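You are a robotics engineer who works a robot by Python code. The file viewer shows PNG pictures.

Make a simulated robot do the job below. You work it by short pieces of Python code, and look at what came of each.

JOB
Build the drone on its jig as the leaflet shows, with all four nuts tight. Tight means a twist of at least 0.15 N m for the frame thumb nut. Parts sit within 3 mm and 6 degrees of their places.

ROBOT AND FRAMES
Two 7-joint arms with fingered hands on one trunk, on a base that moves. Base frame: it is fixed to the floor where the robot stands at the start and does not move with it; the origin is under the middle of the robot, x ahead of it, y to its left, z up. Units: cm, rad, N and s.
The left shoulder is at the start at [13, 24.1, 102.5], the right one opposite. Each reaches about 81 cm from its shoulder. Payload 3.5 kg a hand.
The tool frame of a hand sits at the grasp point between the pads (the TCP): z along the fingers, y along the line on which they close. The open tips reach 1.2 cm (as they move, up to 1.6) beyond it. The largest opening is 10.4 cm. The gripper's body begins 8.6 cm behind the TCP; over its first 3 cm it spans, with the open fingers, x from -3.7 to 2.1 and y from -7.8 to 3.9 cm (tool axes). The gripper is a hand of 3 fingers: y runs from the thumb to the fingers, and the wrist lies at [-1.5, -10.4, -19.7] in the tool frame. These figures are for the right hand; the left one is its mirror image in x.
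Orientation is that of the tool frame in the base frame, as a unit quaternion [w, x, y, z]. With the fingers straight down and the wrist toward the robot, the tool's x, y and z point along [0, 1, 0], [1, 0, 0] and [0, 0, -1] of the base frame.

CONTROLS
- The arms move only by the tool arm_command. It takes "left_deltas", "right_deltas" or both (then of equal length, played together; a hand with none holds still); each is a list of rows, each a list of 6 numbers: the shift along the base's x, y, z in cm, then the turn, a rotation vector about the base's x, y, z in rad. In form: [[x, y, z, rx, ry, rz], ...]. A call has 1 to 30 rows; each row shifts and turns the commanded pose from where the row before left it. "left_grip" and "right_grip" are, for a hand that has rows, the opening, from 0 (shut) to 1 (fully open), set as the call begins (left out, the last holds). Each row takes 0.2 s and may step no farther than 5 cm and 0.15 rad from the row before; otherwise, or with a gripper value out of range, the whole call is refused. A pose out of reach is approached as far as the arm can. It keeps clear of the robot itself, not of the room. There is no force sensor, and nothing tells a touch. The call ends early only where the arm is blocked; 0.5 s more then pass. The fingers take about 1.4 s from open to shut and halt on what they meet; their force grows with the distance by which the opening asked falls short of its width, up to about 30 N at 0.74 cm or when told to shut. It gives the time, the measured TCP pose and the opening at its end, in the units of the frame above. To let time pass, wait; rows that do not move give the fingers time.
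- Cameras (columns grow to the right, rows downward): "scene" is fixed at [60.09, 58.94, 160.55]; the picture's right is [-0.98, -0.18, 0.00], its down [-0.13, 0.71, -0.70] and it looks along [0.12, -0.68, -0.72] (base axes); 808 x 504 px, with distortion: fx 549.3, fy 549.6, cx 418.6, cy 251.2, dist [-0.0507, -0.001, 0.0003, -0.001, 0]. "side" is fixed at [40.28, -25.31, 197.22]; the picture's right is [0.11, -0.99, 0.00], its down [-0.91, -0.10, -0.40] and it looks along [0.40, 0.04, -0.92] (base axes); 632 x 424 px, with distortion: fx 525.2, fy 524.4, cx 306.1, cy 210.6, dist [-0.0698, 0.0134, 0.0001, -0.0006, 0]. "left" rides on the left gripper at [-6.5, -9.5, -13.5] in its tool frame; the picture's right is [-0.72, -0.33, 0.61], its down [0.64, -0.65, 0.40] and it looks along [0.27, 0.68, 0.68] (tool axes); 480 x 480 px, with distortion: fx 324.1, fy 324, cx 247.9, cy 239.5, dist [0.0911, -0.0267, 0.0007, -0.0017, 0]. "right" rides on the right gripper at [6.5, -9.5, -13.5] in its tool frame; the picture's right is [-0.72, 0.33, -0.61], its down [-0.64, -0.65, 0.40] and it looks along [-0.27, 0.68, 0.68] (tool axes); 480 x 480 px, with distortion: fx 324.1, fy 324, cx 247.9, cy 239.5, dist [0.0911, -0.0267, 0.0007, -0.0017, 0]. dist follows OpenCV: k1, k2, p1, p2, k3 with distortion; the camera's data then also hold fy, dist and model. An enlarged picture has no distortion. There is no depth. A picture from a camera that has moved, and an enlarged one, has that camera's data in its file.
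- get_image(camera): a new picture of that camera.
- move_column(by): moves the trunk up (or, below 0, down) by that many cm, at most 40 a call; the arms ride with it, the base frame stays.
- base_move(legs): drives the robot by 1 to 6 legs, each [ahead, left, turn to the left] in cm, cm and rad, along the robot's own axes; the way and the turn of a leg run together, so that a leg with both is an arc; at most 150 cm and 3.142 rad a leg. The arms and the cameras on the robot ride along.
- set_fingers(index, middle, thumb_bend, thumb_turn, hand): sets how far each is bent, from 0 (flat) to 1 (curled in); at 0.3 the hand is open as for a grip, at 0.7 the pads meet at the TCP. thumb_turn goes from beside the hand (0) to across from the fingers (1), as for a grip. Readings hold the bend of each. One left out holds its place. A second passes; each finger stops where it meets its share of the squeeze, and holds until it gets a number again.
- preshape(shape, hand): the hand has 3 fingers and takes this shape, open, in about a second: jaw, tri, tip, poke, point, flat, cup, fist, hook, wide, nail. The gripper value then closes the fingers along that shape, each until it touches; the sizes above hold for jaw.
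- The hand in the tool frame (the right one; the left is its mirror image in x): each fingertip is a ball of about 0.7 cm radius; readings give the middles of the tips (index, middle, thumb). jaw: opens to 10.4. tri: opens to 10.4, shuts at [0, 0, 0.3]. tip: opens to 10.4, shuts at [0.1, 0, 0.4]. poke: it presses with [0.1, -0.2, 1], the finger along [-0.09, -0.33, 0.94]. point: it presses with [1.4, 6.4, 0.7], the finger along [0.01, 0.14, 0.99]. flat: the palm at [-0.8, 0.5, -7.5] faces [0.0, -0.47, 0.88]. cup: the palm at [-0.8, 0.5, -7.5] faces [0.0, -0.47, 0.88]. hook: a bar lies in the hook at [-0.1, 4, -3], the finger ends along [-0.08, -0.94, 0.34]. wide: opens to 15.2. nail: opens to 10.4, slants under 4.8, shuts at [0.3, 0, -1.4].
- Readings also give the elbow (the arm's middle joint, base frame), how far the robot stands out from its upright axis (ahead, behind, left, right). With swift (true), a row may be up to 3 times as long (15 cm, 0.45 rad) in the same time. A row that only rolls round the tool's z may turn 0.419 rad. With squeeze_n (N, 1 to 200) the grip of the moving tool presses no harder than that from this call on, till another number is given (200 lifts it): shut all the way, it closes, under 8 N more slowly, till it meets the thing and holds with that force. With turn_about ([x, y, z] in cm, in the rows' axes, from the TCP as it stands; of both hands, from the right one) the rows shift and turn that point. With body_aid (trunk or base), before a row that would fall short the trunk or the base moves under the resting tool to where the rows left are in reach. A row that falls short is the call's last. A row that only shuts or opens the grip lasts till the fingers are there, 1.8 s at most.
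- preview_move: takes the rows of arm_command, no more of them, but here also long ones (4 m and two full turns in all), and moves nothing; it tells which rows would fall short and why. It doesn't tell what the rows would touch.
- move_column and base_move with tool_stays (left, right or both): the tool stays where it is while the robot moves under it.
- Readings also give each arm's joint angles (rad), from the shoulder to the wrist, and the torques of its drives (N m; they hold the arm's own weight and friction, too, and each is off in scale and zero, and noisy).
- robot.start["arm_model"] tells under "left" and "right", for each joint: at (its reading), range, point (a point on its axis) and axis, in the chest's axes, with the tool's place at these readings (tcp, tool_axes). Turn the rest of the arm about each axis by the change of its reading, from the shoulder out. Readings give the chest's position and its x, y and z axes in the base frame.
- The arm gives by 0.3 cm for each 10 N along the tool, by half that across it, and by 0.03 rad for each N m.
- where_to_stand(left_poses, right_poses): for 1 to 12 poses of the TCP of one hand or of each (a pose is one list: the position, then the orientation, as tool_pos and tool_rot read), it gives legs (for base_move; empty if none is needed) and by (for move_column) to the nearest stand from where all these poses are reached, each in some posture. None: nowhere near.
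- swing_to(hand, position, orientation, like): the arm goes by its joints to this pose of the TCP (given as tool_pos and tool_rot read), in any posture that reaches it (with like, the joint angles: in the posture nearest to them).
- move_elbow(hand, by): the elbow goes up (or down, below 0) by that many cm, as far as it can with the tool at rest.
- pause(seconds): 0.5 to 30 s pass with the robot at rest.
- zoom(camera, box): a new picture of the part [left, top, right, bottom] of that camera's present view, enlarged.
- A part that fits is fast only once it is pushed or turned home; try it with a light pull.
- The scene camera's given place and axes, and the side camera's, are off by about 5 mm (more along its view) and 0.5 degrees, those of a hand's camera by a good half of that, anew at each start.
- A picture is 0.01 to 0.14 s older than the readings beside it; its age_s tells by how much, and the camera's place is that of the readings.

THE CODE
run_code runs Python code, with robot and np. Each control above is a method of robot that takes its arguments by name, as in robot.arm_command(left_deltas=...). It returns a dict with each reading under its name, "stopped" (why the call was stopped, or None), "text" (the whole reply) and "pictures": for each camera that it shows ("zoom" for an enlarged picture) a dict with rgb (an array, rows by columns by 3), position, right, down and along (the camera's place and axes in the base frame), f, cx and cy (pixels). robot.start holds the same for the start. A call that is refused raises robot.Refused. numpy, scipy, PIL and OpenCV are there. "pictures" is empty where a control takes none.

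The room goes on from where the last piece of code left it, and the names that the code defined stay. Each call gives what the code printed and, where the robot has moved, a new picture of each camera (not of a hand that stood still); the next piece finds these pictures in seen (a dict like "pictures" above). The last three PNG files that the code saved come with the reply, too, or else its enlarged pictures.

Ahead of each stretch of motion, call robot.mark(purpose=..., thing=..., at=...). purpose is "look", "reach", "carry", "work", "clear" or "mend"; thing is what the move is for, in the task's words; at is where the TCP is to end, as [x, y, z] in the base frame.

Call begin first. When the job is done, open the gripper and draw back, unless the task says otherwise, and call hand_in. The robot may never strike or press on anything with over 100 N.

Request:
begin()

```text
The code runs in /workdir/runs/start0.
time_s: 0.0
left_tool_pos: [47.21, 4.13, 121.59]
left_tool_rot: [0.0, 0.707, 0.707, 0.0]
left_width: 10.37
left_shape: jaw
left_bend: [0.3, 0.3, 0.3, 0.97]
left_fingertips: [[-0.63, 5.79, 0.35], [1.09, 6.02, 0.39], [0.03, -5.87, 0.17]]
left_joint angles: [2.655, 0.208, -1.173, 1.344, 1.6, -2.011, 1.168]
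left_joint torques: [11.01, 1.01, 3.12, -1.41, -0.49, 0.12, 0.04]
left_elbow: [33.9, 27.68, 124.34]
right_tool_pos: [42.64, -40.33, 111.12]
right_tool_rot: [0.0, 0.707, 0.707, 0.0]
right_width: 10.35
right_shape: jaw
right_bend: [0.3, 0.3, 0.3, 0.97]
right_fingertips: [[0.53, 5.73, 0.38], [-1.05, 5.97, 0.44], [0.09, -5.97, 0.2]]
right_joint angles: [2.227, 1.323, -0.838, 1.899, 1.644, -2.011, 0.564]
right_joint torques: [5.83, -3.04, 3.45, -1.08, -0.21, 0.5, 0.02]
right_elbow: [21.38, -52.78, 107.42]
trunk travel left (down, up): [-12.5, 62.9]
robot x, y, heading: [-0.16, -0.0, -0.003]
stands out: [54.7, 24.0, 35.0, 59.7]
chest position: [11.17, 0.02, 103.13]
chest axes: [[0.9513, 0.0, -0.3082], [0.0, 1.0, 0.0], [0.3082, 0.0, 0.9513]]
at 0 s; pictures: scene, right, left, side
```

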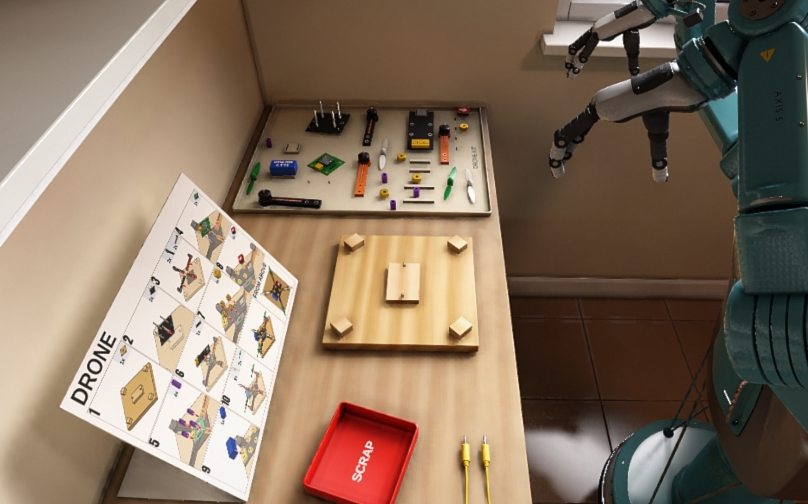

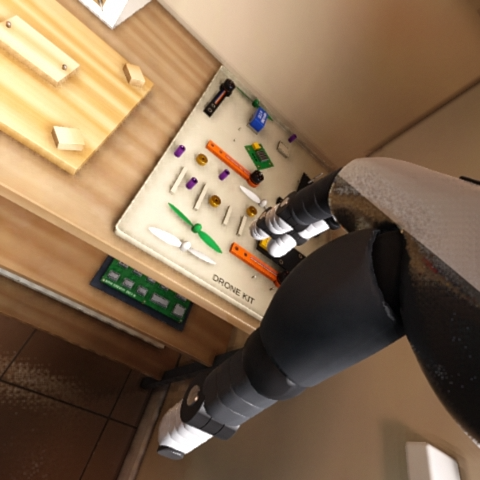

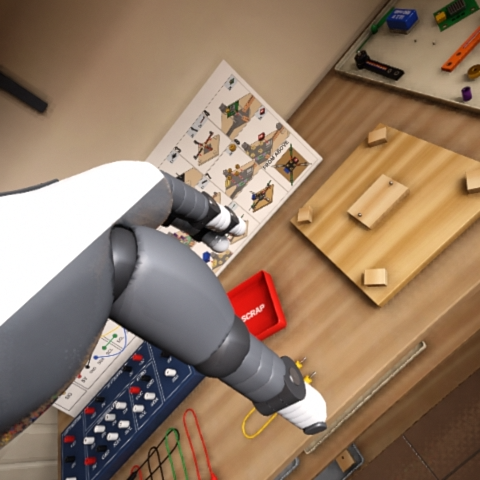

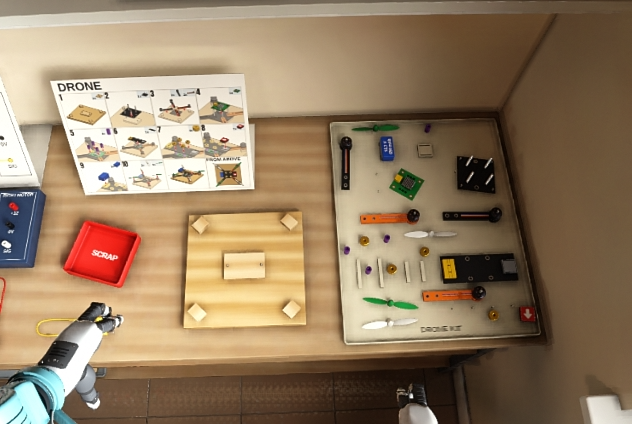

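```python
from PIL import Image
import cv2
print(robot.start.keys())
print(robot.start['arm_model'])
def Z(cam, box, name=None):
    r = robot.zoom(camera=cam, box=box)
    p = r['pictures']['zoom']
    if name: Image.fromarray(p['rgb']).save(name)
    return p
p=Z('side',[45,65,265,205],'a.png'); print(p['rgb'].shape, {k:v for k,v in p.items() if k!='rgb'})
p=Z('side',[325,105,555,355],'b.png')
p=Z('scene',[55,165,305,504],'c.png')
```

```text
dict_keys(['stopped', 'text', 'time_s', 'left_tool_pos', 'left_tool_rot', 'left_width', 'left_shape', 'left_bend', 'left_fingertips', 'left_joint angles', 'left_joint torques', 'left_elbow', 'right_tool_pos', 'right_tool_rot', 'right_width', 'right_shape', 'right_bend', 'right_fingertips', 'right_joint angles', 'right_joint torques', 'right_elbow', 'trunk travel left (down, up)', 'robot x, y, heading', 'stands out', 'chest position', 'chest axes', 'pictures', 'arm_model'])
{'left': {'at': [2.65395, 0.20769, -1.17286, 1.34355, 1.59959, -2.0101, 1.1671], 'range': [[-1.15192, 2.96706], [-0.40143, 2.56563], [-2.56563, 2.56563], [0.03491, 2.51327], [-2.86234, 2.86234], [-2.00713, 2.00713], [-3.00197, 3.00197]], 'point': [[2.0, 17.35, 0.0], [2.0, 24.05, 0.0], [6.15, 25.92, 7.82], [15.1, 27.68, 27.08], [15.27, 21.42, 34.04], [12.55, 5.67, 44.17], [17.06, 5.67, 41.01]], 'axis': [[0.0, -1.0, 0.0], [-0.8834, 0.0, 0.4685], [-0.4585, -0.2062, -0.8645], [0.8519, -0.3792, -0.3613], [0.1435, 0.8324, -0.5353], [-0.5281, -0.3931, -0.7528], [-0.8185, -0.0004, 0.5744]], 'slides': [False, False, False, False, False, False, False], 'tcp': [28.57, 4.17, 28.62], 'tool_axes': [[-0.0005, 1.0, 0.0001], [0.9514, 0.0004, 0.308], [0.308, 0.0002, -0.9514]]}, 'right': {'at': [2.22721, 1.32331, -0.83758, 1.89822, 1.64497, -2.0101, 0.56339], 'range': [[-1.15192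, 2.96706], [-0.40143, 2.56563], [-2.56563, 2.56563], [0.03491, 2.51327], [-2.86234, 2.86234], [-2.00713, 2.00713], [-3.00197, 3.00197]], 'point': [[2.0, -17.35, 0.0], [2.0, -24.05, 0.0], [3.76, -32.82, 1.35], [8.32, -52.77, 7.3], [9.81, -50.92, 16.35], [11.54, -41.76, 32.82], [16.04, -41.76, 29.67]], 'axis': [[0.0, -1.0, 0.0], [0.6103, 0.0, -0.7922], [0.1941, -0.9695, 0.1495], [-0.9675, -0.164, 0.1927], [0.0912, 0.4842, 0.8702], [0.307, -0.8449, 0.438], [0.8186, -0.0003, -0.5744]], 'slides': [False, False, False, False, False, False, False], 'tcp': [27.55, -40.26, 17.28], 'tool_axes': [[-0.0003, 1.0, -0.001], [0.9514, 0.0006, 0.3081], [0.3081, -0.0009, -0.9514]]}}
(421, 632, 3) {'position': array([ 40.28, -25.31, 197.22]), 'right': array([ 0.1116, -0.9937,  0.    ]), 'down': array([-0.9097, -0.1022, -0.4026]), 'along': array([ 0.4001,  0.0449, -0.9154]), 'f': 1471.0, 'cx': 747.1, 'cy': 427.1, 'age_s': 0.11}
at 0 s; pictures: a.png, b.png, c.png
```

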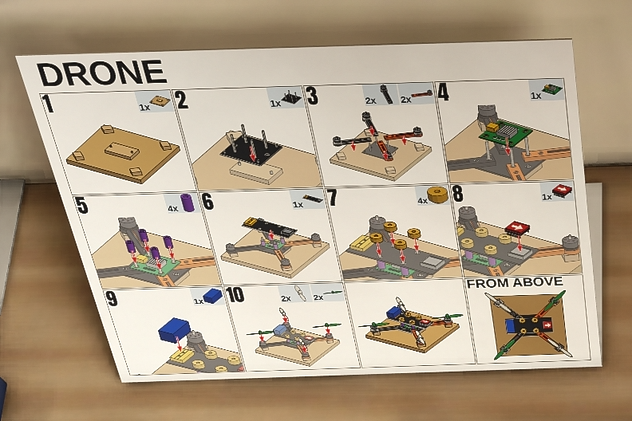

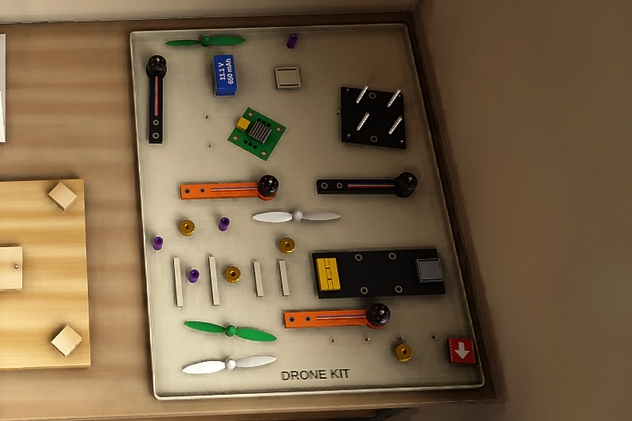

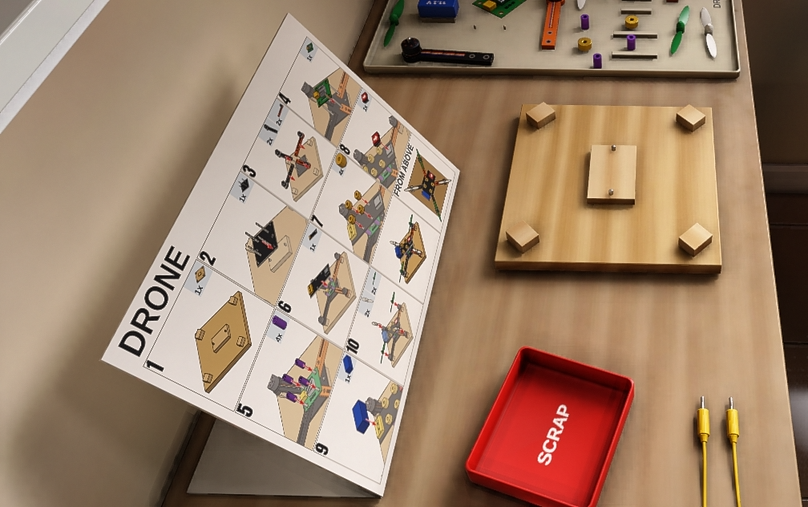

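```python
def ZZ(cam, boxes, name, cols=2):
    ims=[Z(cam,b)['rgb'] for b in boxes]
    h=max(i.shape[0] for i in ims); w=max(i.shape[1] for i in ims)
    rows=(len(ims)+cols-1)//cols
    out=np.zeros((h*rows,w*cols,3),np.uint8)
    for k,i in enumerate(ims):
        out[(k//cols)*h:(k//cols)*h+i.shape[0],(k%cols)*w:(k%cols)*w+i.shape[1]]=i
    Image.fromarray(out).save(name)
ZZ('side',[[55,88,115,128],[103,88,163,128],[148,86,208,126],[192,84,252,124]],'a.png')
ZZ('side',[[65,124,125,164],[108,122,168,162],[152,120,212,160],[194,119,254,159]],'b.png')
ZZ('side',[[72,157,132,197],[115,155,175,195],[156,153,216,193],[197,152,257,192]],'c.png')
```

```text
at 0 s; pictures: a.png, b.png, c.png
```

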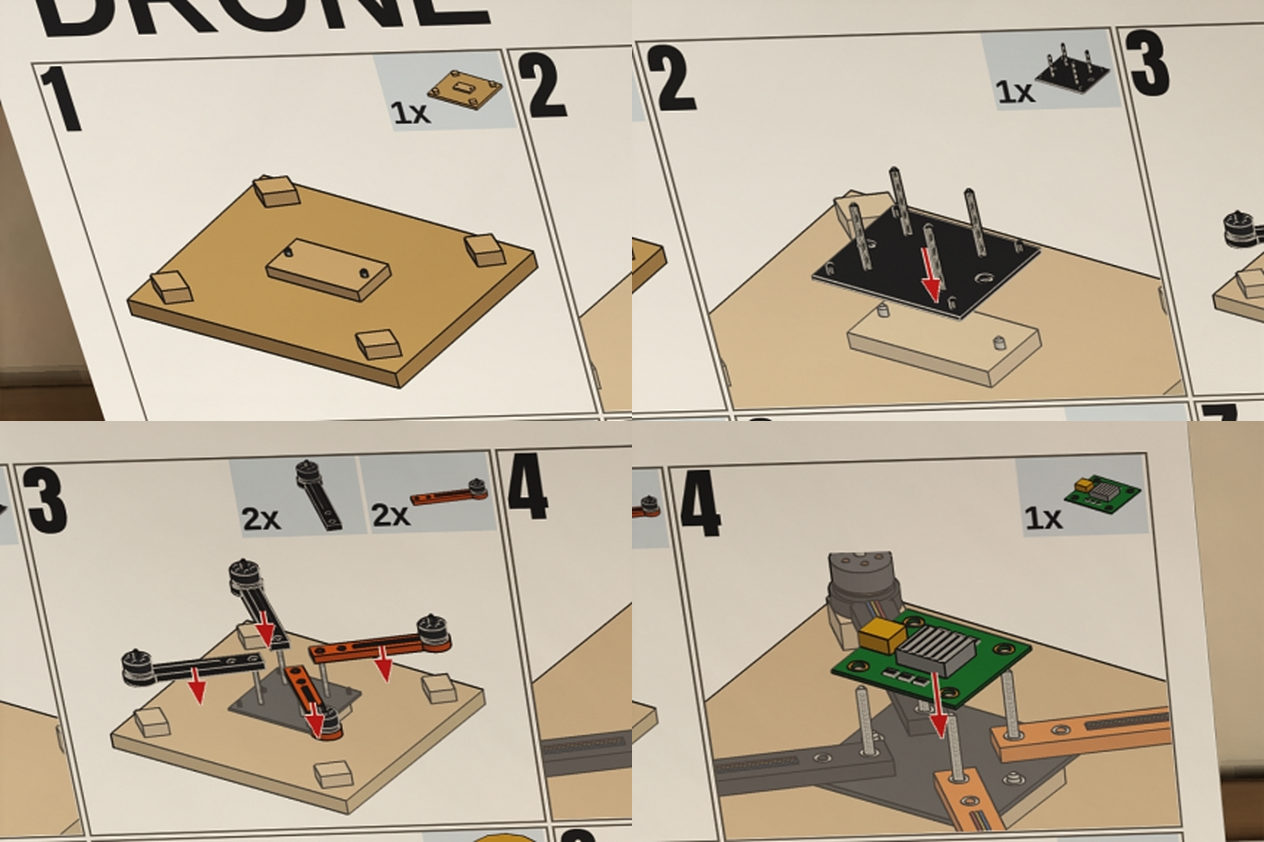

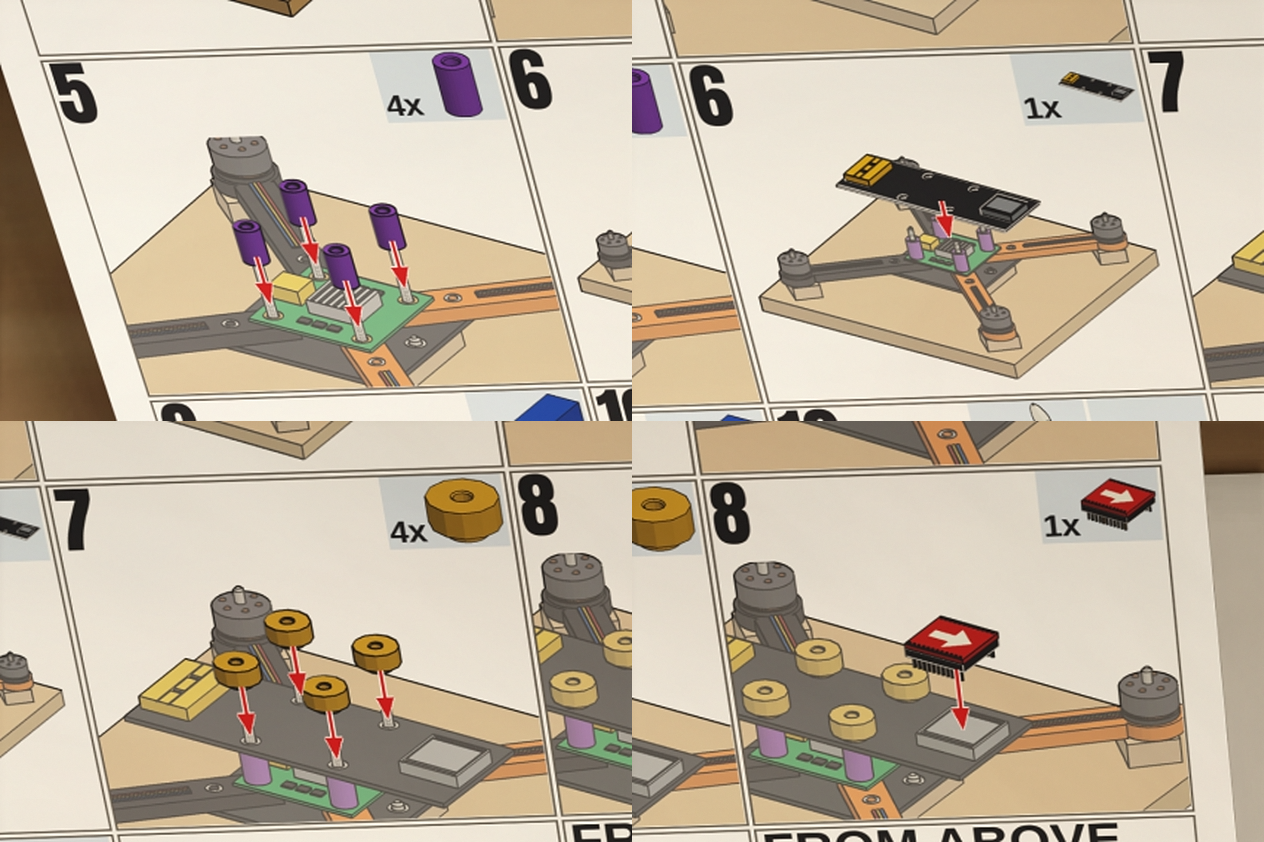

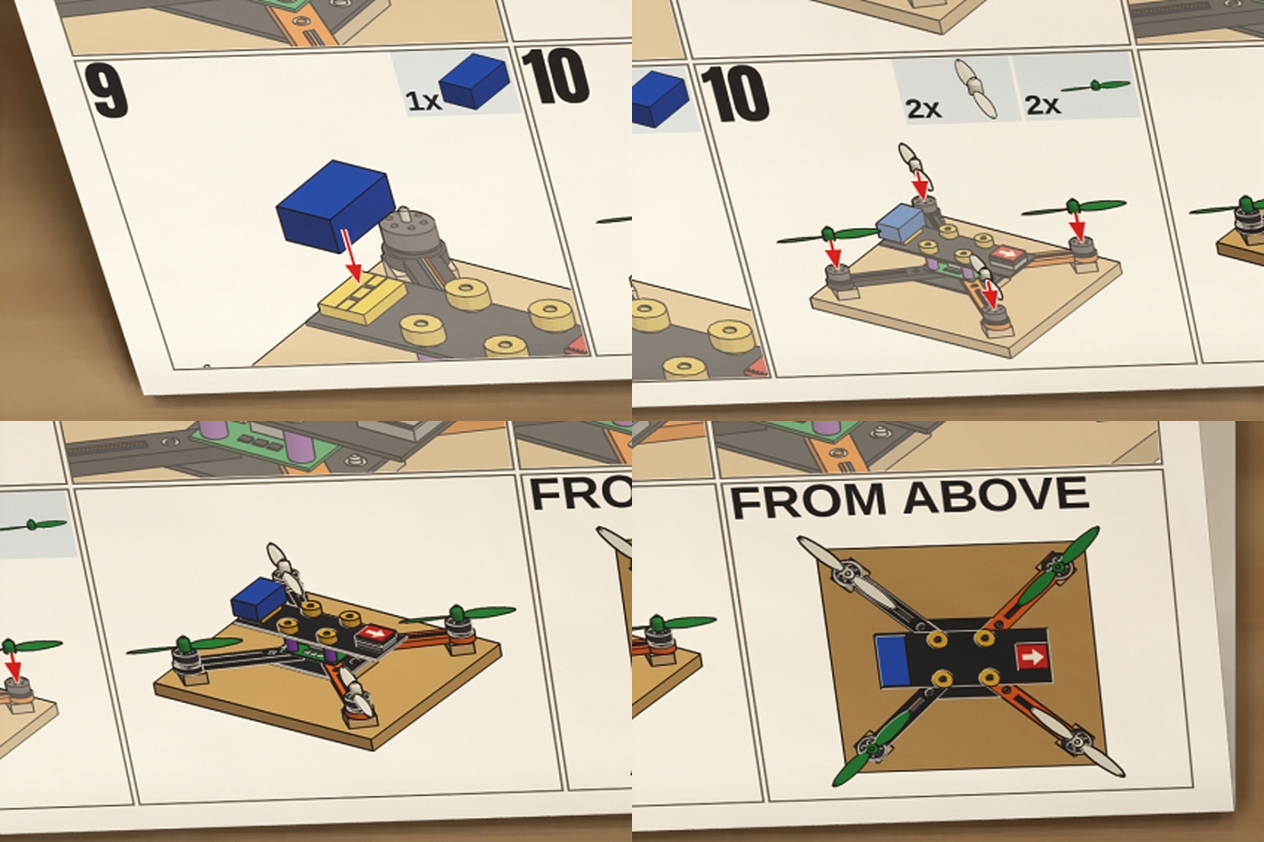

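```python
ZZ('side',[[330,112,435,182],[425,112,530,182],[330,175,435,245],[425,175,530,245]],'a.png')
ZZ('side',[[335,225,440,295],[430,225,535,295],[340,280,445,350],[440,275,545,345]],'b.png')
ZZ('side',[[175,205,325,335],[210,242,280,289]],'c.png')
```

```text
at 0 s; pictures: a.png, b.png, c.png
```

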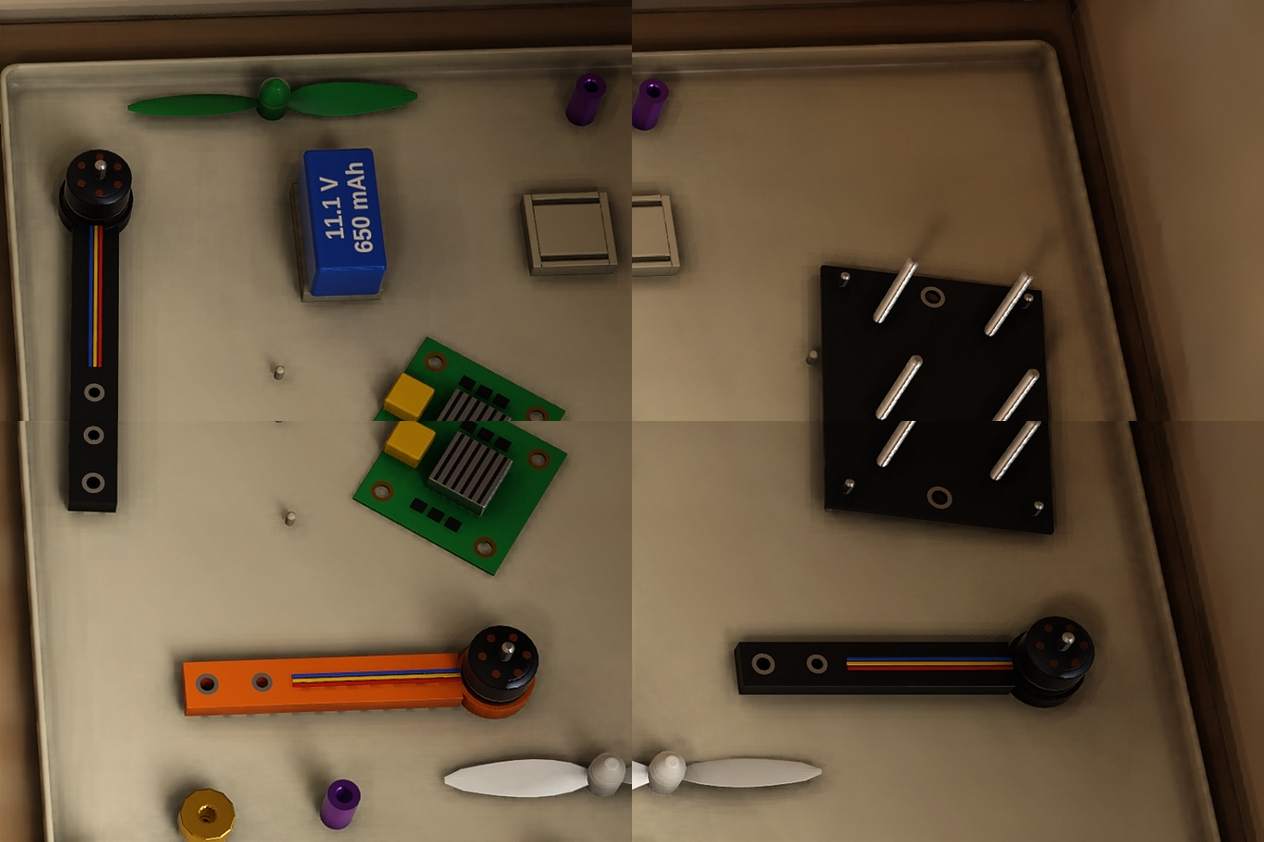

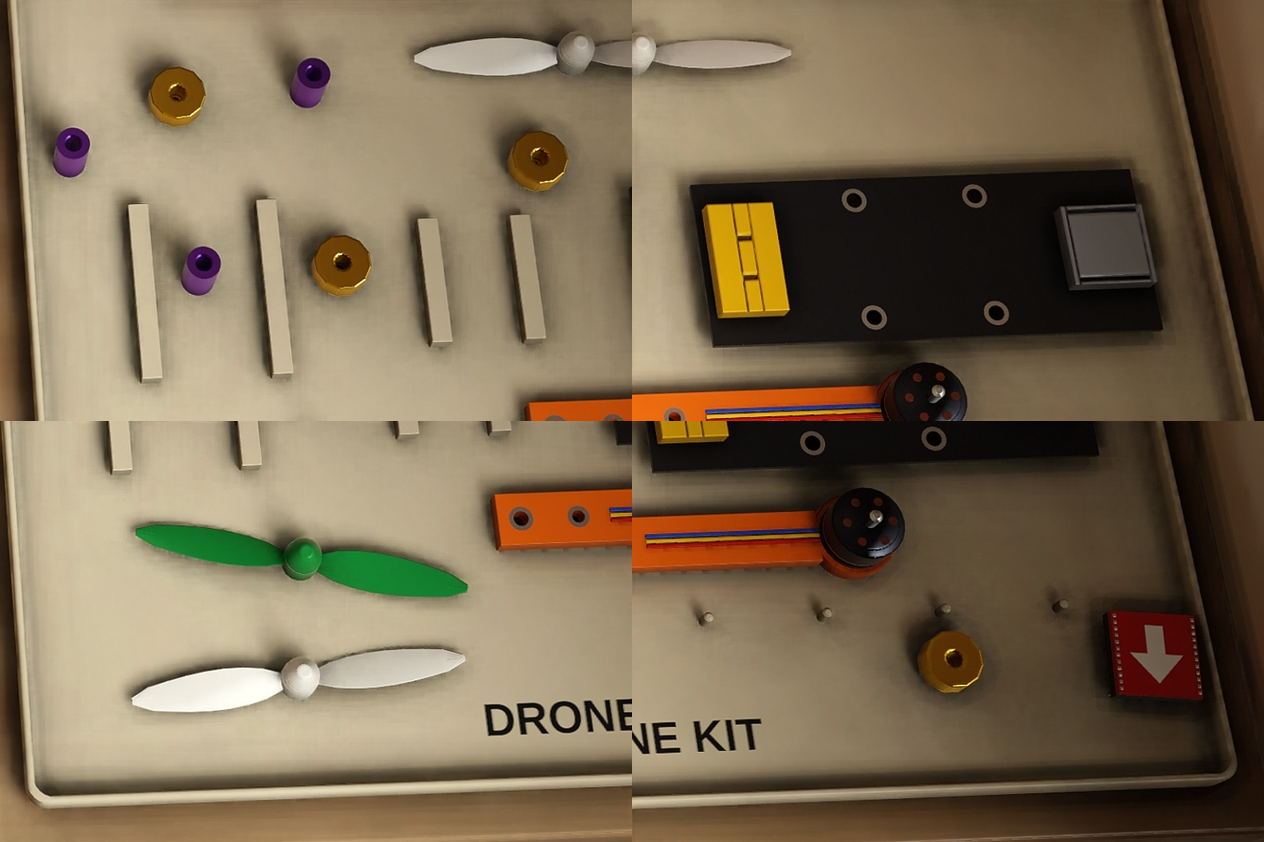

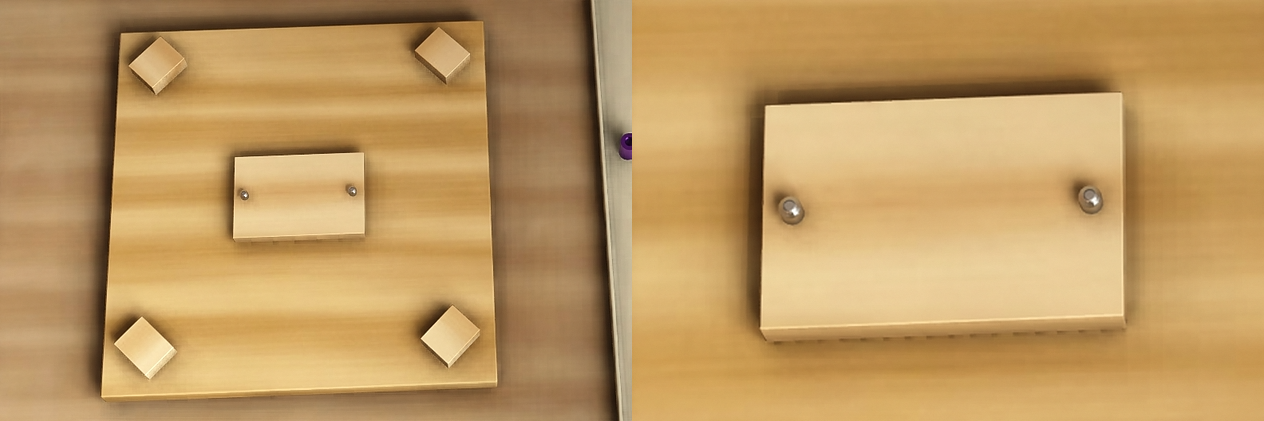

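```python
ZZ('scene',[[230,98,365,182],[355,95,490,179],[228,140,363,224],[355,140,490,224]],'a.png')
ZZ('scene',[[315,225,490,360],[365,255,445,310]],'b.png')
```

```text
at 0 s; pictures: a.png, b.png
```

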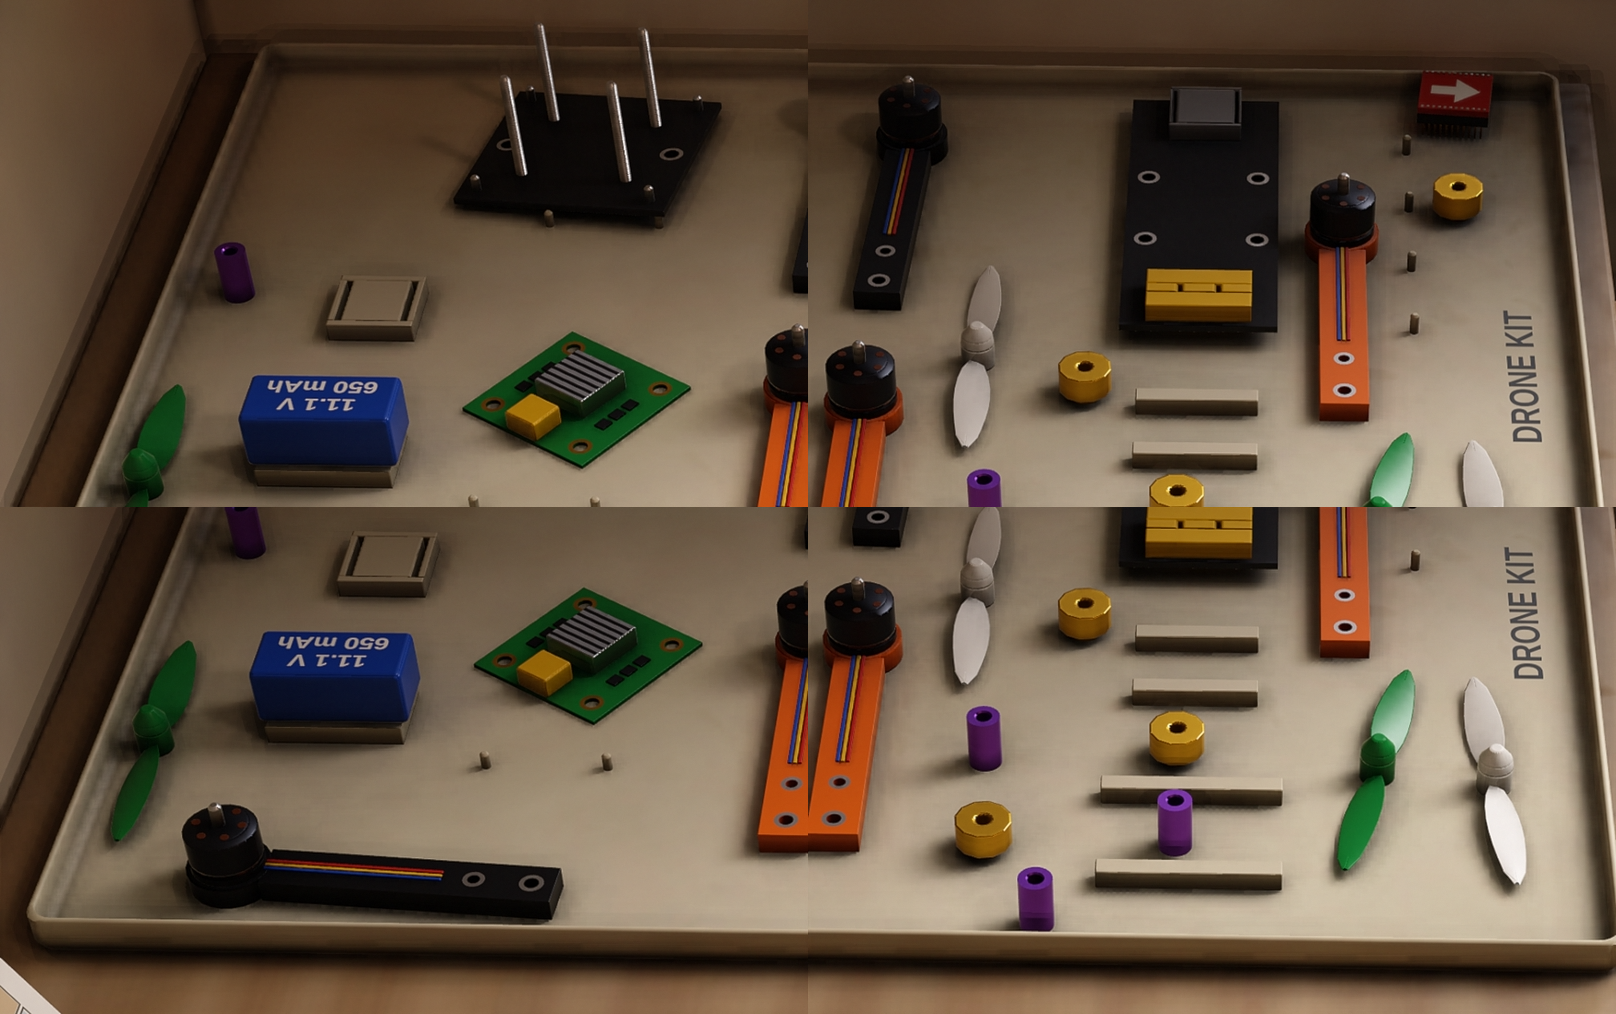

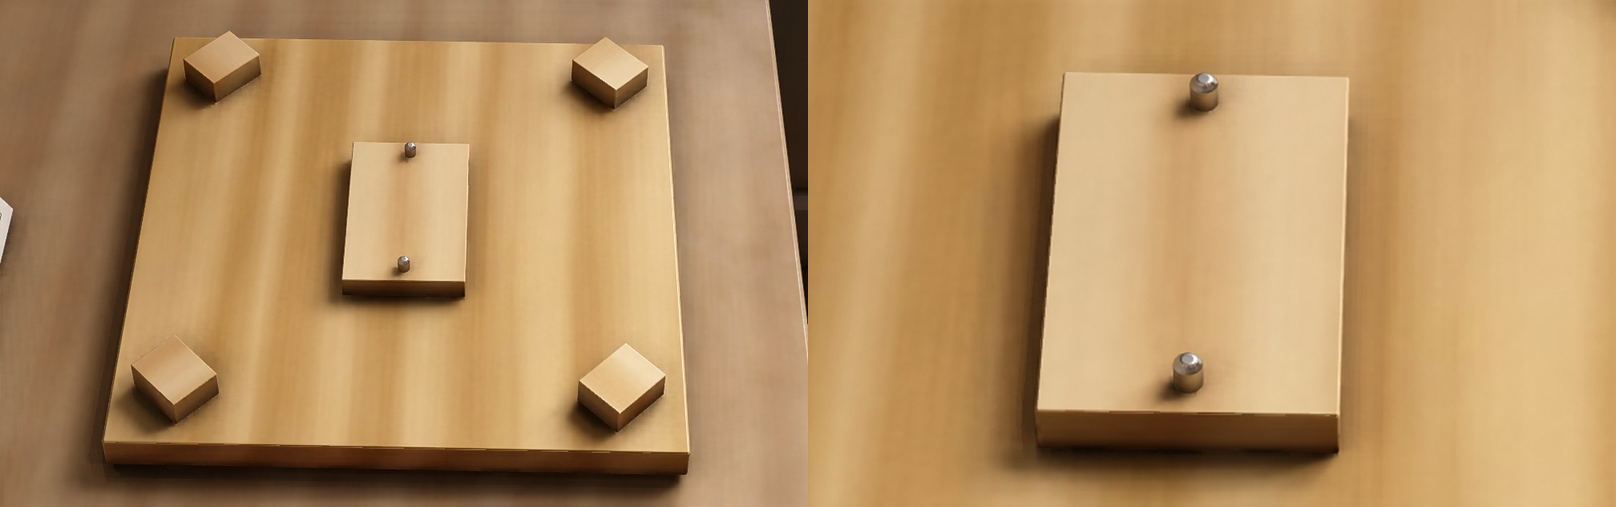

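```python
lib = r'''
import numpy as np, cv2
from PIL import Image, ImageDraw
from scipy.spatial.transform import Rotation as Rot
from scipy.optimize import least_squares
np.set_printoptions(precision=3, suppress=True, linewidth=160)
INTR={'scene':(549.3,549.6,418.6,251.2,[-0.0507,-0.001,0.0003,-0.001,0],808,504),
      'side':(525.2,524.4,306.1,210.6,[-0.0698,0.0134,0.0001,-0.0006,0],632,424),
      'left':(324.1,324,247.9,239.5,[0.0911,-0.0267,0.0007,-0.0017,0],480,480),
      'right':(324.1,324,247.9,239.5,[0.0911,-0.0267,0.0007,-0.0017,0],480,480)}
def camR(p):
    R=np.array([p['right'],p['down'],p['along']],float).T
    U,_,Vt=np.linalg.svd(R); return U@Vt
def q2R(q): return Rot.from_quat([q[1],q[2],q[3],q[0]]).as_matrix()
def R2q(R):
    q=Rot.from_matrix(R).as_quat(); return [float(q[3]),float(q[0]),float(q[1]),float(q[2])]
def rawproj(cam,p,P):
    fx,fy,cx,cy,d,W,H=INTR[cam]
    X=(np.atleast_2d(P)-p['position'])@camR(p)
    uv,_=cv2.projectPoints(X.astype(float),np.zeros(3),np.zeros(3),np.array([[fx,0,cx],[0,fy,cy],[0,0,1]]),np.array(d,float))
    return uv.reshape(-1,2)
def rawray(cam,p,uv):
    fx,fy,cx,cy,d,W,H=INTR[cam]
    n=cv2.undistortPoints(np.array(uv,float).reshape(-1,1,2),np.array([[fx,0,cx],[0,fy,cy],[0,0,1]]),np.array(d,float)).reshape(2)
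    v=camR(p)@np.array([n[0],n[1],1]); return np.array(p['position'],float),v/np.linalg.norm(v)
def tri(rays):
    A=np.zeros((3,3));b=np.zeros(3)
    for o,d in rays:
        M=np.eye(3)-np.outer(d,d);A+=M;b+=M@o
    P=np.linalg.solve(A,b)
    return P,[float(np.linalg.norm(np.cross(P-o,d))) for o,d in rays]
def onz(r,z):
    o,d=r; return o+d*(z-o[2])/d[2]
'''
open('lib.py','w').write(lib); exec(lib)
S=robot.start['pictures']
for k in S: print(k,{a:b for a,b in S[k].items() if a!='rgb'})
pairs={'pinL':((229,265.5),(403,296.5)),'pinR':((259,264),(404,264)),'jigFL':((190,214),(323,343)),'jigNR':((306,323),(473,237)),
'bat':((387,147),(283,165)),'fc':((528,313),(463,110))}
for k,(a,b) in pairs.items(): print(k,tri([rawray('side',S['side'],a),rawray('scene',S['scene'],b)]))
```

```text
scene {'position': array([ 60.09,  58.94, 160.55]), 'right': array([-0.984, -0.178,  0.   ]), 'down': array([-0.128,  0.707, -0.695]), 'along': array([ 0.124, -0.684, -0.719]), 'f': 549.3, 'cx': 418.6, 'cy': 251.2, 'fy': 549.6, 'dist': array([-0.051, -0.001,  0.   , -0.001,  0.   ]), 'model': 'radial', 'age_s': 0.097}
right {'position': array([ 33.21, -33.72, 124.41]), 'right': array([ 0.328, -0.718,  0.614]), 'down': array([-0.652, -0.643, -0.403]), 'along': array([ 0.684, -0.268, -0.678]), 'f': 324.1, 'cx': 247.9, 'cy': 239.5, 'fy': 324.0, 'dist': array([ 0.091, -0.027,  0.001, -0.002,  0.   ]), 'model': 'radial', 'age_s': 0.114}
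left {'position': array([ 37.55,  -2.32, 135.02]), 'right': array([-0.326, -0.72 , -0.613]), 'down': array([-0.653,  0.64 , -0.405]), 'along': array([ 0.684,  0.268, -0.678]), 'f': 324.1, 'cx': 247.9, 'cy': 239.5, 'fy': 324.0, 'dist': array([ 0.091, -0.027,  0.001, -0.002,  0.   ]), 'model': 'radial', 'age_s': 0.092}
side {'position': array([ 40.28, -25.31, 197.22]), 'right': array([ 0.112, -0.994,  0.   ]), 'down': array([-0.91 , -0.102, -0.403]), 'along': array([ 0.4  ,  0.045, -0.915]), 'f': 525.2, 'cx': 306.1, 'cy': 210.6, 'fy': 524.4, 'dist': array([-0.07 ,  0.013,  0.   , -0.001,  0.   ]), 'model': 'radial', 'age_s': 0.11}
pinL (array([74.582, -3.67 , 82.408]), [0.24593543782984753, 0.24593543782981822])
pinR (array([ 75.578, -10.598,  83.507]), [0.049533391760559896, 0.04953339176054711])
jigFL (array([86.511,  8.085, 81.318]), [0.38171623451462866, 0.3817162345146224])
jigNR (array([ 63.697, -22.603,  81.307]), [0.23526126884540893, 0.23526126884542312])
bat (array([110.335, -38.101,  81.968]), [0.15150434616601263, 0.15150434616598535])
fc (array([ 71.693, -72.597,  80.088]), [0.08038099540399384, 0.08038099540396201])
at 0 s; pictures: none, as the robot has not moved
```

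```python
lib2 = r'''
PICS={}   # id -> picture
CAL={c:np.zeros(6) for c in INTR}   # offset of each camera in its own axes: shift (cm), turn (rad)
def pose(p,cal=None):
    c=(cal or CAL)[p['cam']]; R=camR(p)
    return np.array(p['position'],float)+R@c[:3], R@Rot.from_rotvec(c[3:]).as_matrix()
def proj(p,P,cal=None):
    o,R=pose(p,cal); X=(np.atleast_2d(np.array(P,float))-o)@R
    return np.c_[p['f']*X[:,0]/X[:,2]+p['cx'],p['f']*X[:,1]/X[:,2]+p['cy']]
def ray(p,uv,cal=None):
    o,R=pose(p,cal); v=R@np.array([(uv[0]-p['cx'])/p['f'],(uv[1]-p['cy'])/p['f'],1]); return o,v/np.linalg.norm(v)
CUR={}
def refresh(cams=('left','right')):
    for c in cams:
        p=robot.get_image(camera=c)['pictures'][c]; p=dict(p); p['cam']=c; CUR[c]=p
def zbox(cam,box,pid=None):
    p=dict(robot.zoom(camera=cam,box=[int(round(b)) for b in box])['pictures']['zoom']); p['cam']=cam
    if pid: PICS[pid]=p
    return p
def zat(cam,P,mag=6,pid=None):
    fx,fy,cx,cy,d,W,H=INTR[cam]
    o,R=pose(CUR[cam]); 
    X=(np.array(P,float)-o)@R
    uv,_=cv2.projectPoints(X.reshape(1,3),np.zeros(3),np.zeros(3),np.array([[fx,0,cx],[0,fy,cy],[0,0,1]]),np.array(d,float))
    u,v=uv.ravel(); w=W/mag;h=H/mag
    l=np.clip(u-w/2,0,W-w); t=np.clip(v-h/2,0,H-h)
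    return zbox(cam,[l,t,l+w,t+h],pid)
def gam(im,g=0.7): return (255*(im/255.)**g).astype(np.uint8)
def ortho(p,c,z,half=(4,4),res=60,cal=None):
    # picture right = -y, picture down = -x
    hx,hy=half if np.ndim(half) else (half,half)
    H=int(2*hx*res);W=int(2*hy*res)
    xs=c[0]+hx-(np.arange(H)+0.5)/res; ys=c[1]+hy-(np.arange(W)+0.5)/res
    X,Y=np.meshgrid(xs,ys,indexing='ij')
    uv=proj(p,np.c_[X.ravel(),Y.ravel(),np.full(X.size,z)],cal).astype(np.float32)
    return cv2.remap(p['rgb'],uv[:,0].reshape(H,W),uv[:,1].reshape(H,W),cv2.INTER_CUBIC)
def ogrid(im,c,half,res,step=1):
    hx,hy=half if np.ndim(half) else (half,half)
    im=np.ascontiguousarray(im).copy()
    for x in np.arange(np.ceil((c[0]-hx)/step)*step,c[0]+hx,step):
        v=int(round((c[0]+hx-x)*res-0.5)); cv2.putText(im,'%g'%x,(0,v+4),0,0.4,(0,255,255),1)
        for y in np.arange(np.ceil((c[1]-hy)/step)*step,c[1]+hy,step):
            u=int(round((c[1]+hy-y)*res-0.5)); cv2.drawMarker(im,(u,v),(0,255,255),cv2.MARKER_CROSS,5,1)
    for y in np.arange(np.ceil((c[1]-hy)/step)*step,c[1]+hy,step):
        u=int(round((c[1]+hy-y)*res-0.5)); cv2.putText(im,'%g'%y,(u-12,10),0,0.4,(0,255,255),1)
    return im
def sheet(ims,name,cols=2):
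    h=max(i.shape[0] for i in ims); w=max(i.shape[1] for i in ims)
    rows=(len(ims)+cols-1)//cols
    out=np.zeros((h*rows,w*min(cols,len(ims)),3),np.uint8)
    for k,i in enumerate(ims):
        out[(k//cols)*h:(k//cols)*h+i.shape[0],(k%cols)*w:(k%cols)*w+i.shape[1]]=i
    Image.fromarray(out).save(name)
def marks(p,Ps,im=None,col=(0,255,255),s=9):
    im=np.ascontiguousarray(p['rgb'] if im is None else im).copy()
    for u,v in proj(p,Ps):
        if abs(u)<5000 and abs(v)<5000: cv2.drawMarker(im,(int(round(u)),int(round(v))),col,cv2.MARKER_CROSS,s,1)
    return im
'''
open('lib2.py','w').write(lib2); exec(lib2)
refresh(('left','right','scene','side'))
B={'s1':('side',[330,112,435,182]),'s2':('side',[425,140,530,210]),'s3':('side',[330,175,435,245]),'s4':('side',[425,175,530,245]),
's5':('side',[335,225,440,295]),'s6':('side',[430,225,535,295]),'s7':('side',[340,280,445,350]),'s8':('side',[440,275,545,345]),'s9':('side',[192,230,297,300]),
'c1':('scene',[230,98,365,182]),'c2':('scene',[355,95,490,179]),'c3':('scene',[228,140,363,224]),'c4':('scene',[355,140,490,224]),'c5':('scene',[335,240,470,324])}
for k,(c,b) in B.items(): zbox(c,b,k)
zbox('right',[140,120,300,280],'r1'); zbox('right',[180,70,320,210],'r2'); zbox('right',[0,0,120,120],'r3'); zbox('left',[335,155,425,245],'l1'); zbox('left',[340,0,480,140],'l2')
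sheet([PICS[k]['rgb'] for k in ['r1','r2','r3','l1','l2']],'a.png',3)
sheet([gam(PICS[k]['rgb']) for k in ['s2','s9','c5']],'b.png',2)
```

```text
at 0 s; pictures: a.png, b.png
```

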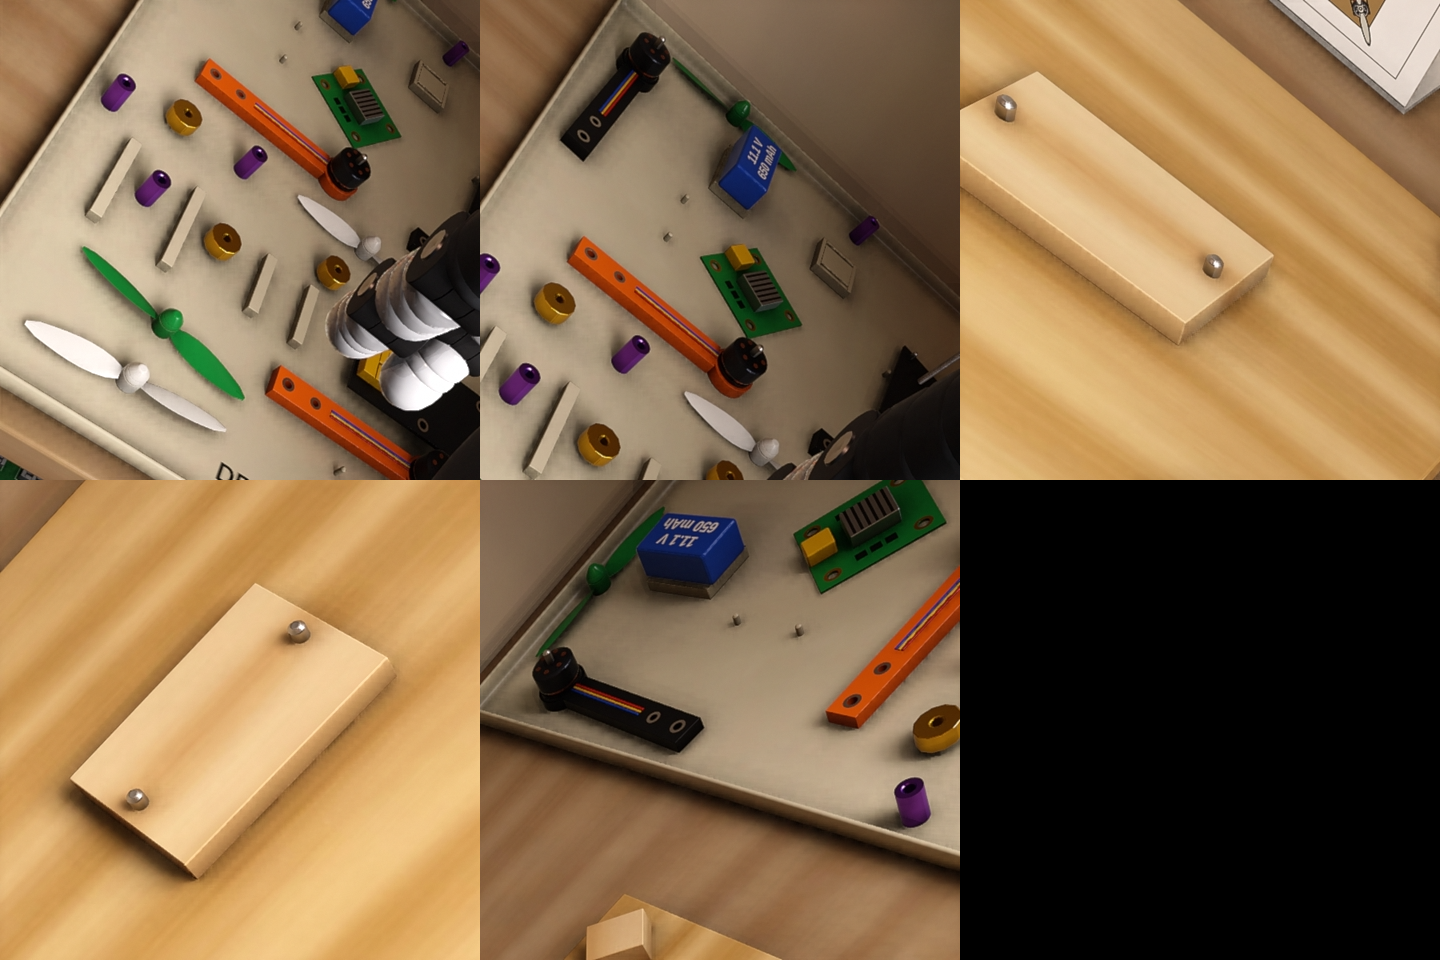

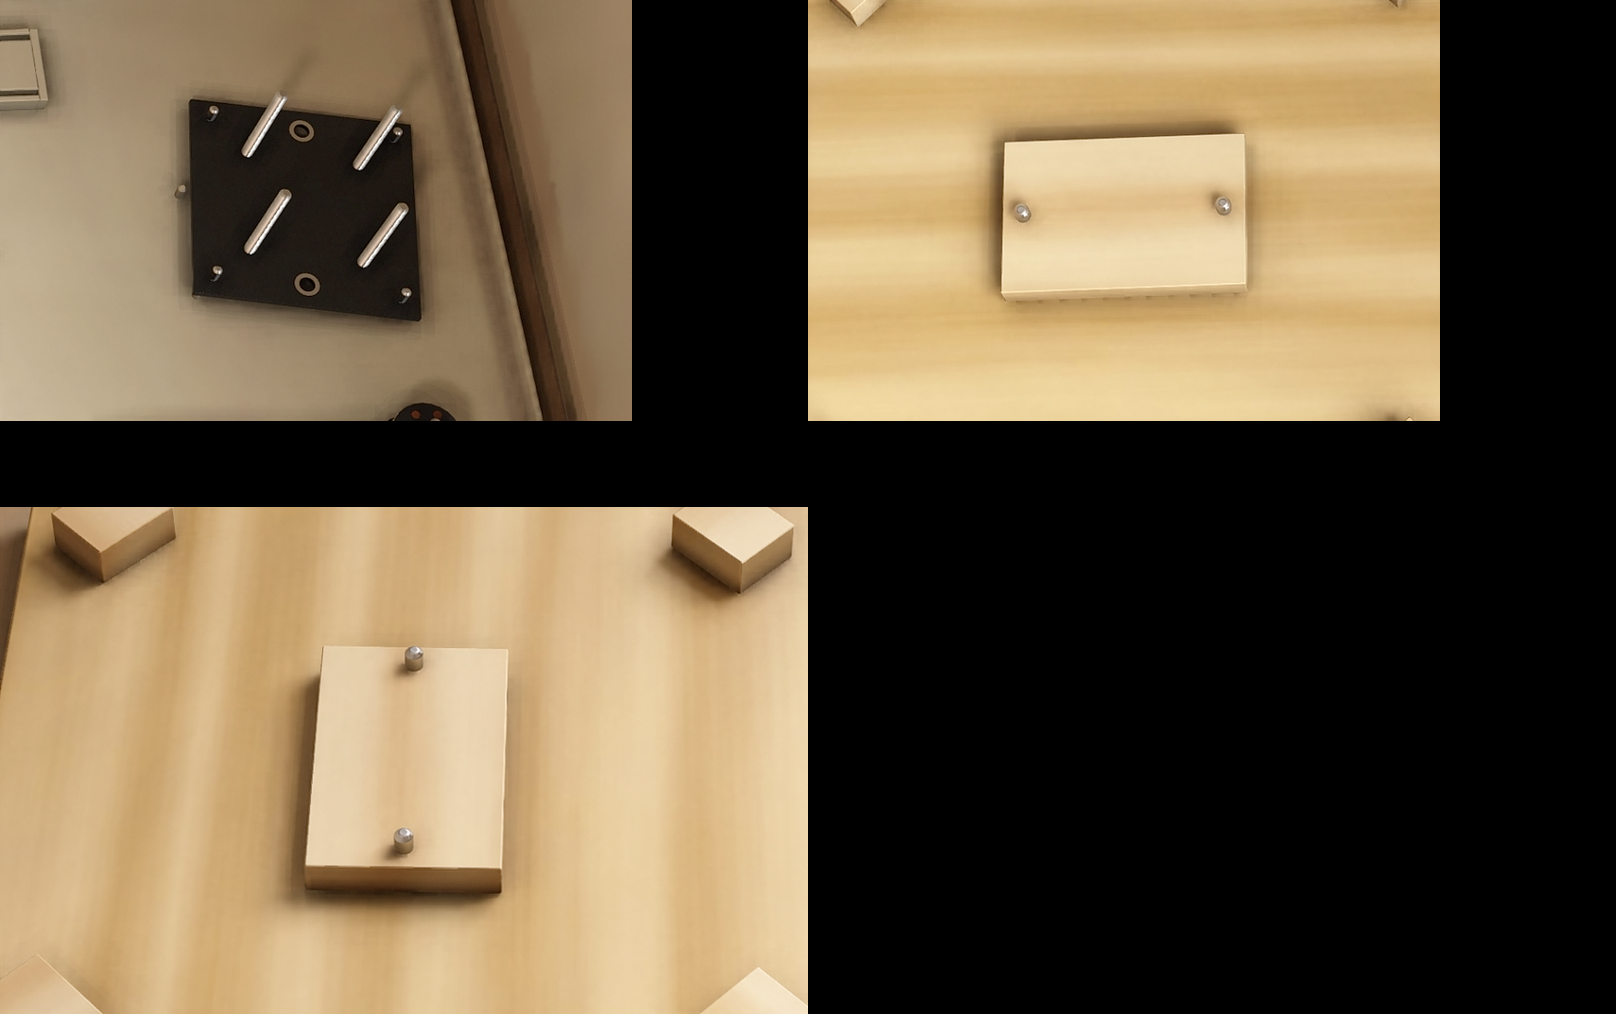

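```python
OBS={}
def ob(name,**kw):
    for k,uv in kw.items(): OBS.setdefault(name,{})[k]=np.array(uv,float)
ob('pedFL',s9=(197,142),c5=(306,358),l1=(71,298),r3=(77,71))
ob('pedFR',s9=(436,134),c5=(323,139),l1=(255,103),r3=(313,256))
ob('pedNL',s9=(194,292),c5=(502,360),l1=(187,385))
ob('pedNR',s9=(438,284),c5=(508,142),l1=(389,177),r3=(222,323))
ob('O1a',s3=(207,263),c4=(26,311),c3=(786,313),r1=(216,73),r2=(111,254),l2=(372,221))
ob('O1b',s3=(262,261),c4=(31,275),c3=(791,277),r1=(241,94),r2=(140,277),l2=(403,188))
ob('B1a',s3=(92,61),c3=(531,376),r2=(103,135),l2=(198,246))
ob('B1b',s1=(94,392),s3=(93,14),c3=(473,372),r2=(115,121),l2=(173,237))
ob('O2a',s7=(520,97),c2=(536,390),r1=(289,385))
ob('O2b',s7=(578,95),c2=(536,358),r1=(316,404))
ob('B2a',s4=(131,243),c2=(71,280)); ob('B2b',s4=(185,242),c2=(77,250))
ob('tpFL',s6=(222,200),c2=(337,238)); ob('tpFR',s6=(342,195),c2=(341,177)); ob('tpNL',s6=(242,317),c2=(449,239)); ob('tpNR',s6=(364,312),c2=(450,178))
ob('bpN',s2=(307,284),c1=(672,154))
LEVEL=[['pedFL','pedFR','pedNL','pedNR'],['O1a','O1b','B1a','B1b','O2a','O2b','B2a','B2b'],['tpFL','tpFR','tpNL','tpNR']]
PT={}
def BA(verbose=True):
    global CAL
    cams=list(INTR); names=[n for n in OBS if len(OBS[n])>=2]
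    x0=np.concatenate([CAL[c] for c in cams]+[tri([ray(PICS[k],uv) for k,uv in OBS[n].items()])[0] for n in names])
    def un(x): return {c:x[6*i:6*i+6] for i,c in enumerate(cams)},{n:x[24+3*i:27+3*i] for i,n in enumerate(names)}
    def res(x):
        cal,P=un(x); r=[]
        for n in names:
            for k,uv in OBS[n].items():
                p=PICS[k]; d=np.linalg.norm(P[n]-p['position'])
                sig=np.hypot(1.0,(0.04*p['f']/d if p['cam'] in('left','right') else 0))
                r+=list((proj(p,P[n],cal)[0]-uv)/sig)
        for c in cams:
            s=1 if c in('scene','side') else 0.55
            r+=list(cal[c]/(s*np.array([.4,.4,.8,.007,.007,.007])))
        for g in LEVEL:
            z=np.array([P[n][2] for n in g if n in P]); r+=list((z-z.mean())/0.02)
        return np.array(r)
    s=least_squares(res,x0,x_scale='jac',loss='soft_l1',f_scale=2); CAL,P=un(s.x); PT.update(P)
    if verbose:
        for c in cams: print(c,CAL[c][:3],CAL[c][3:]*1000)
        for n in names: print(n,P[n],{k:round(float(np.linalg.norm(proj(PICS[k],P[n])[0]-uv)),1) for k,uv in OBS[n].items()})
BA()
```

```text
scene [-0.075  0.015  0.064] [9.708 3.376 4.404]
side [ 0.031  0.167 -0.009] [ 0.341  2.034 -0.975]
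left [-0.001  0.098 -0.395] [-1.519  1.423  2.765]
right [ 0.07  -0.08   0.468] [ 0.734 -0.718 -2.382]
pedFL [77.04  -2.729 83.559] {'s9': 0.6, 'c5': 0.7, 'l1': 0.9, 'r3': 1.2}
pedFR [ 78.419 -11.727  83.556] {'s9': 0.6, 'c5': 0.5, 'l1': 0.7, 'r3': 1.0}
pedNL [71.171 -3.643 83.563] {'s9': 0.8, 'c5': 0.5, 'l1': 0.4}
pedNR [ 72.528 -12.621  83.561] {'s9': 0.8, 'c5': 0.3, 'l1': 0.5, 'r3': 1.9}
O1a [ 90.171 -34.051  81.613] {'s3': 0.4, 'c4': 0.5, 'c3': 0.4, 'r1': 0.9, 'r2': 0.3, 'l2': 0.9}
O1b [ 90.517 -36.233  81.606] {'s3': 0.5, 'c4': 0.3, 'c3': 0.6, 'r1': 0.3, 'r2': 0.3, 'l2': 0.2}
B1a [ 98.621 -28.784  81.614] {'s3': 0.4, 'c3': 0.2, 'r2': 0.4, 'l2': 0.8}
B1b [100.819 -28.638  81.612] {'s1': 0.2, 's3': 0.5, 'c3': 0.3, 'r2': 0.1, 'l2': 0.4}
O2a [ 72.832 -49.446  81.61 ] {'s7': 0.2, 'c2': 0.3, 'r1': 0.4}
O2b [ 73.149 -51.633  81.61 ] {'s7': 0.0, 'c2': 0.1, 'r1': 0.4}
B2a [ 93.275 -53.81   81.61 ] {'s4': 0.3, 'c2': 0.3}
B2b [ 93.559 -56.009  81.613] {'s4': 0.2, 'c2': 0.4}
tpFL [ 82.731 -58.558  81.809] {'s6': 0.2, 'c2': 0.2}
tpFR [ 83.451 -63.274  81.81 ] {'s6': 0.4, 'c2': 0.5}
tpNL [ 78.    -59.278  81.812] {'s6': 0.1, 'c2': 0.2}
tpNR [ 78.725 -63.996  81.811] {'s6': 0.3, 'c2': 0.3}
bpN [101.772 -61.153  81.535] {'s2': 0.5, 'c1': 0.5}
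at 0 s; pictures: none, as the robot has not moved
```

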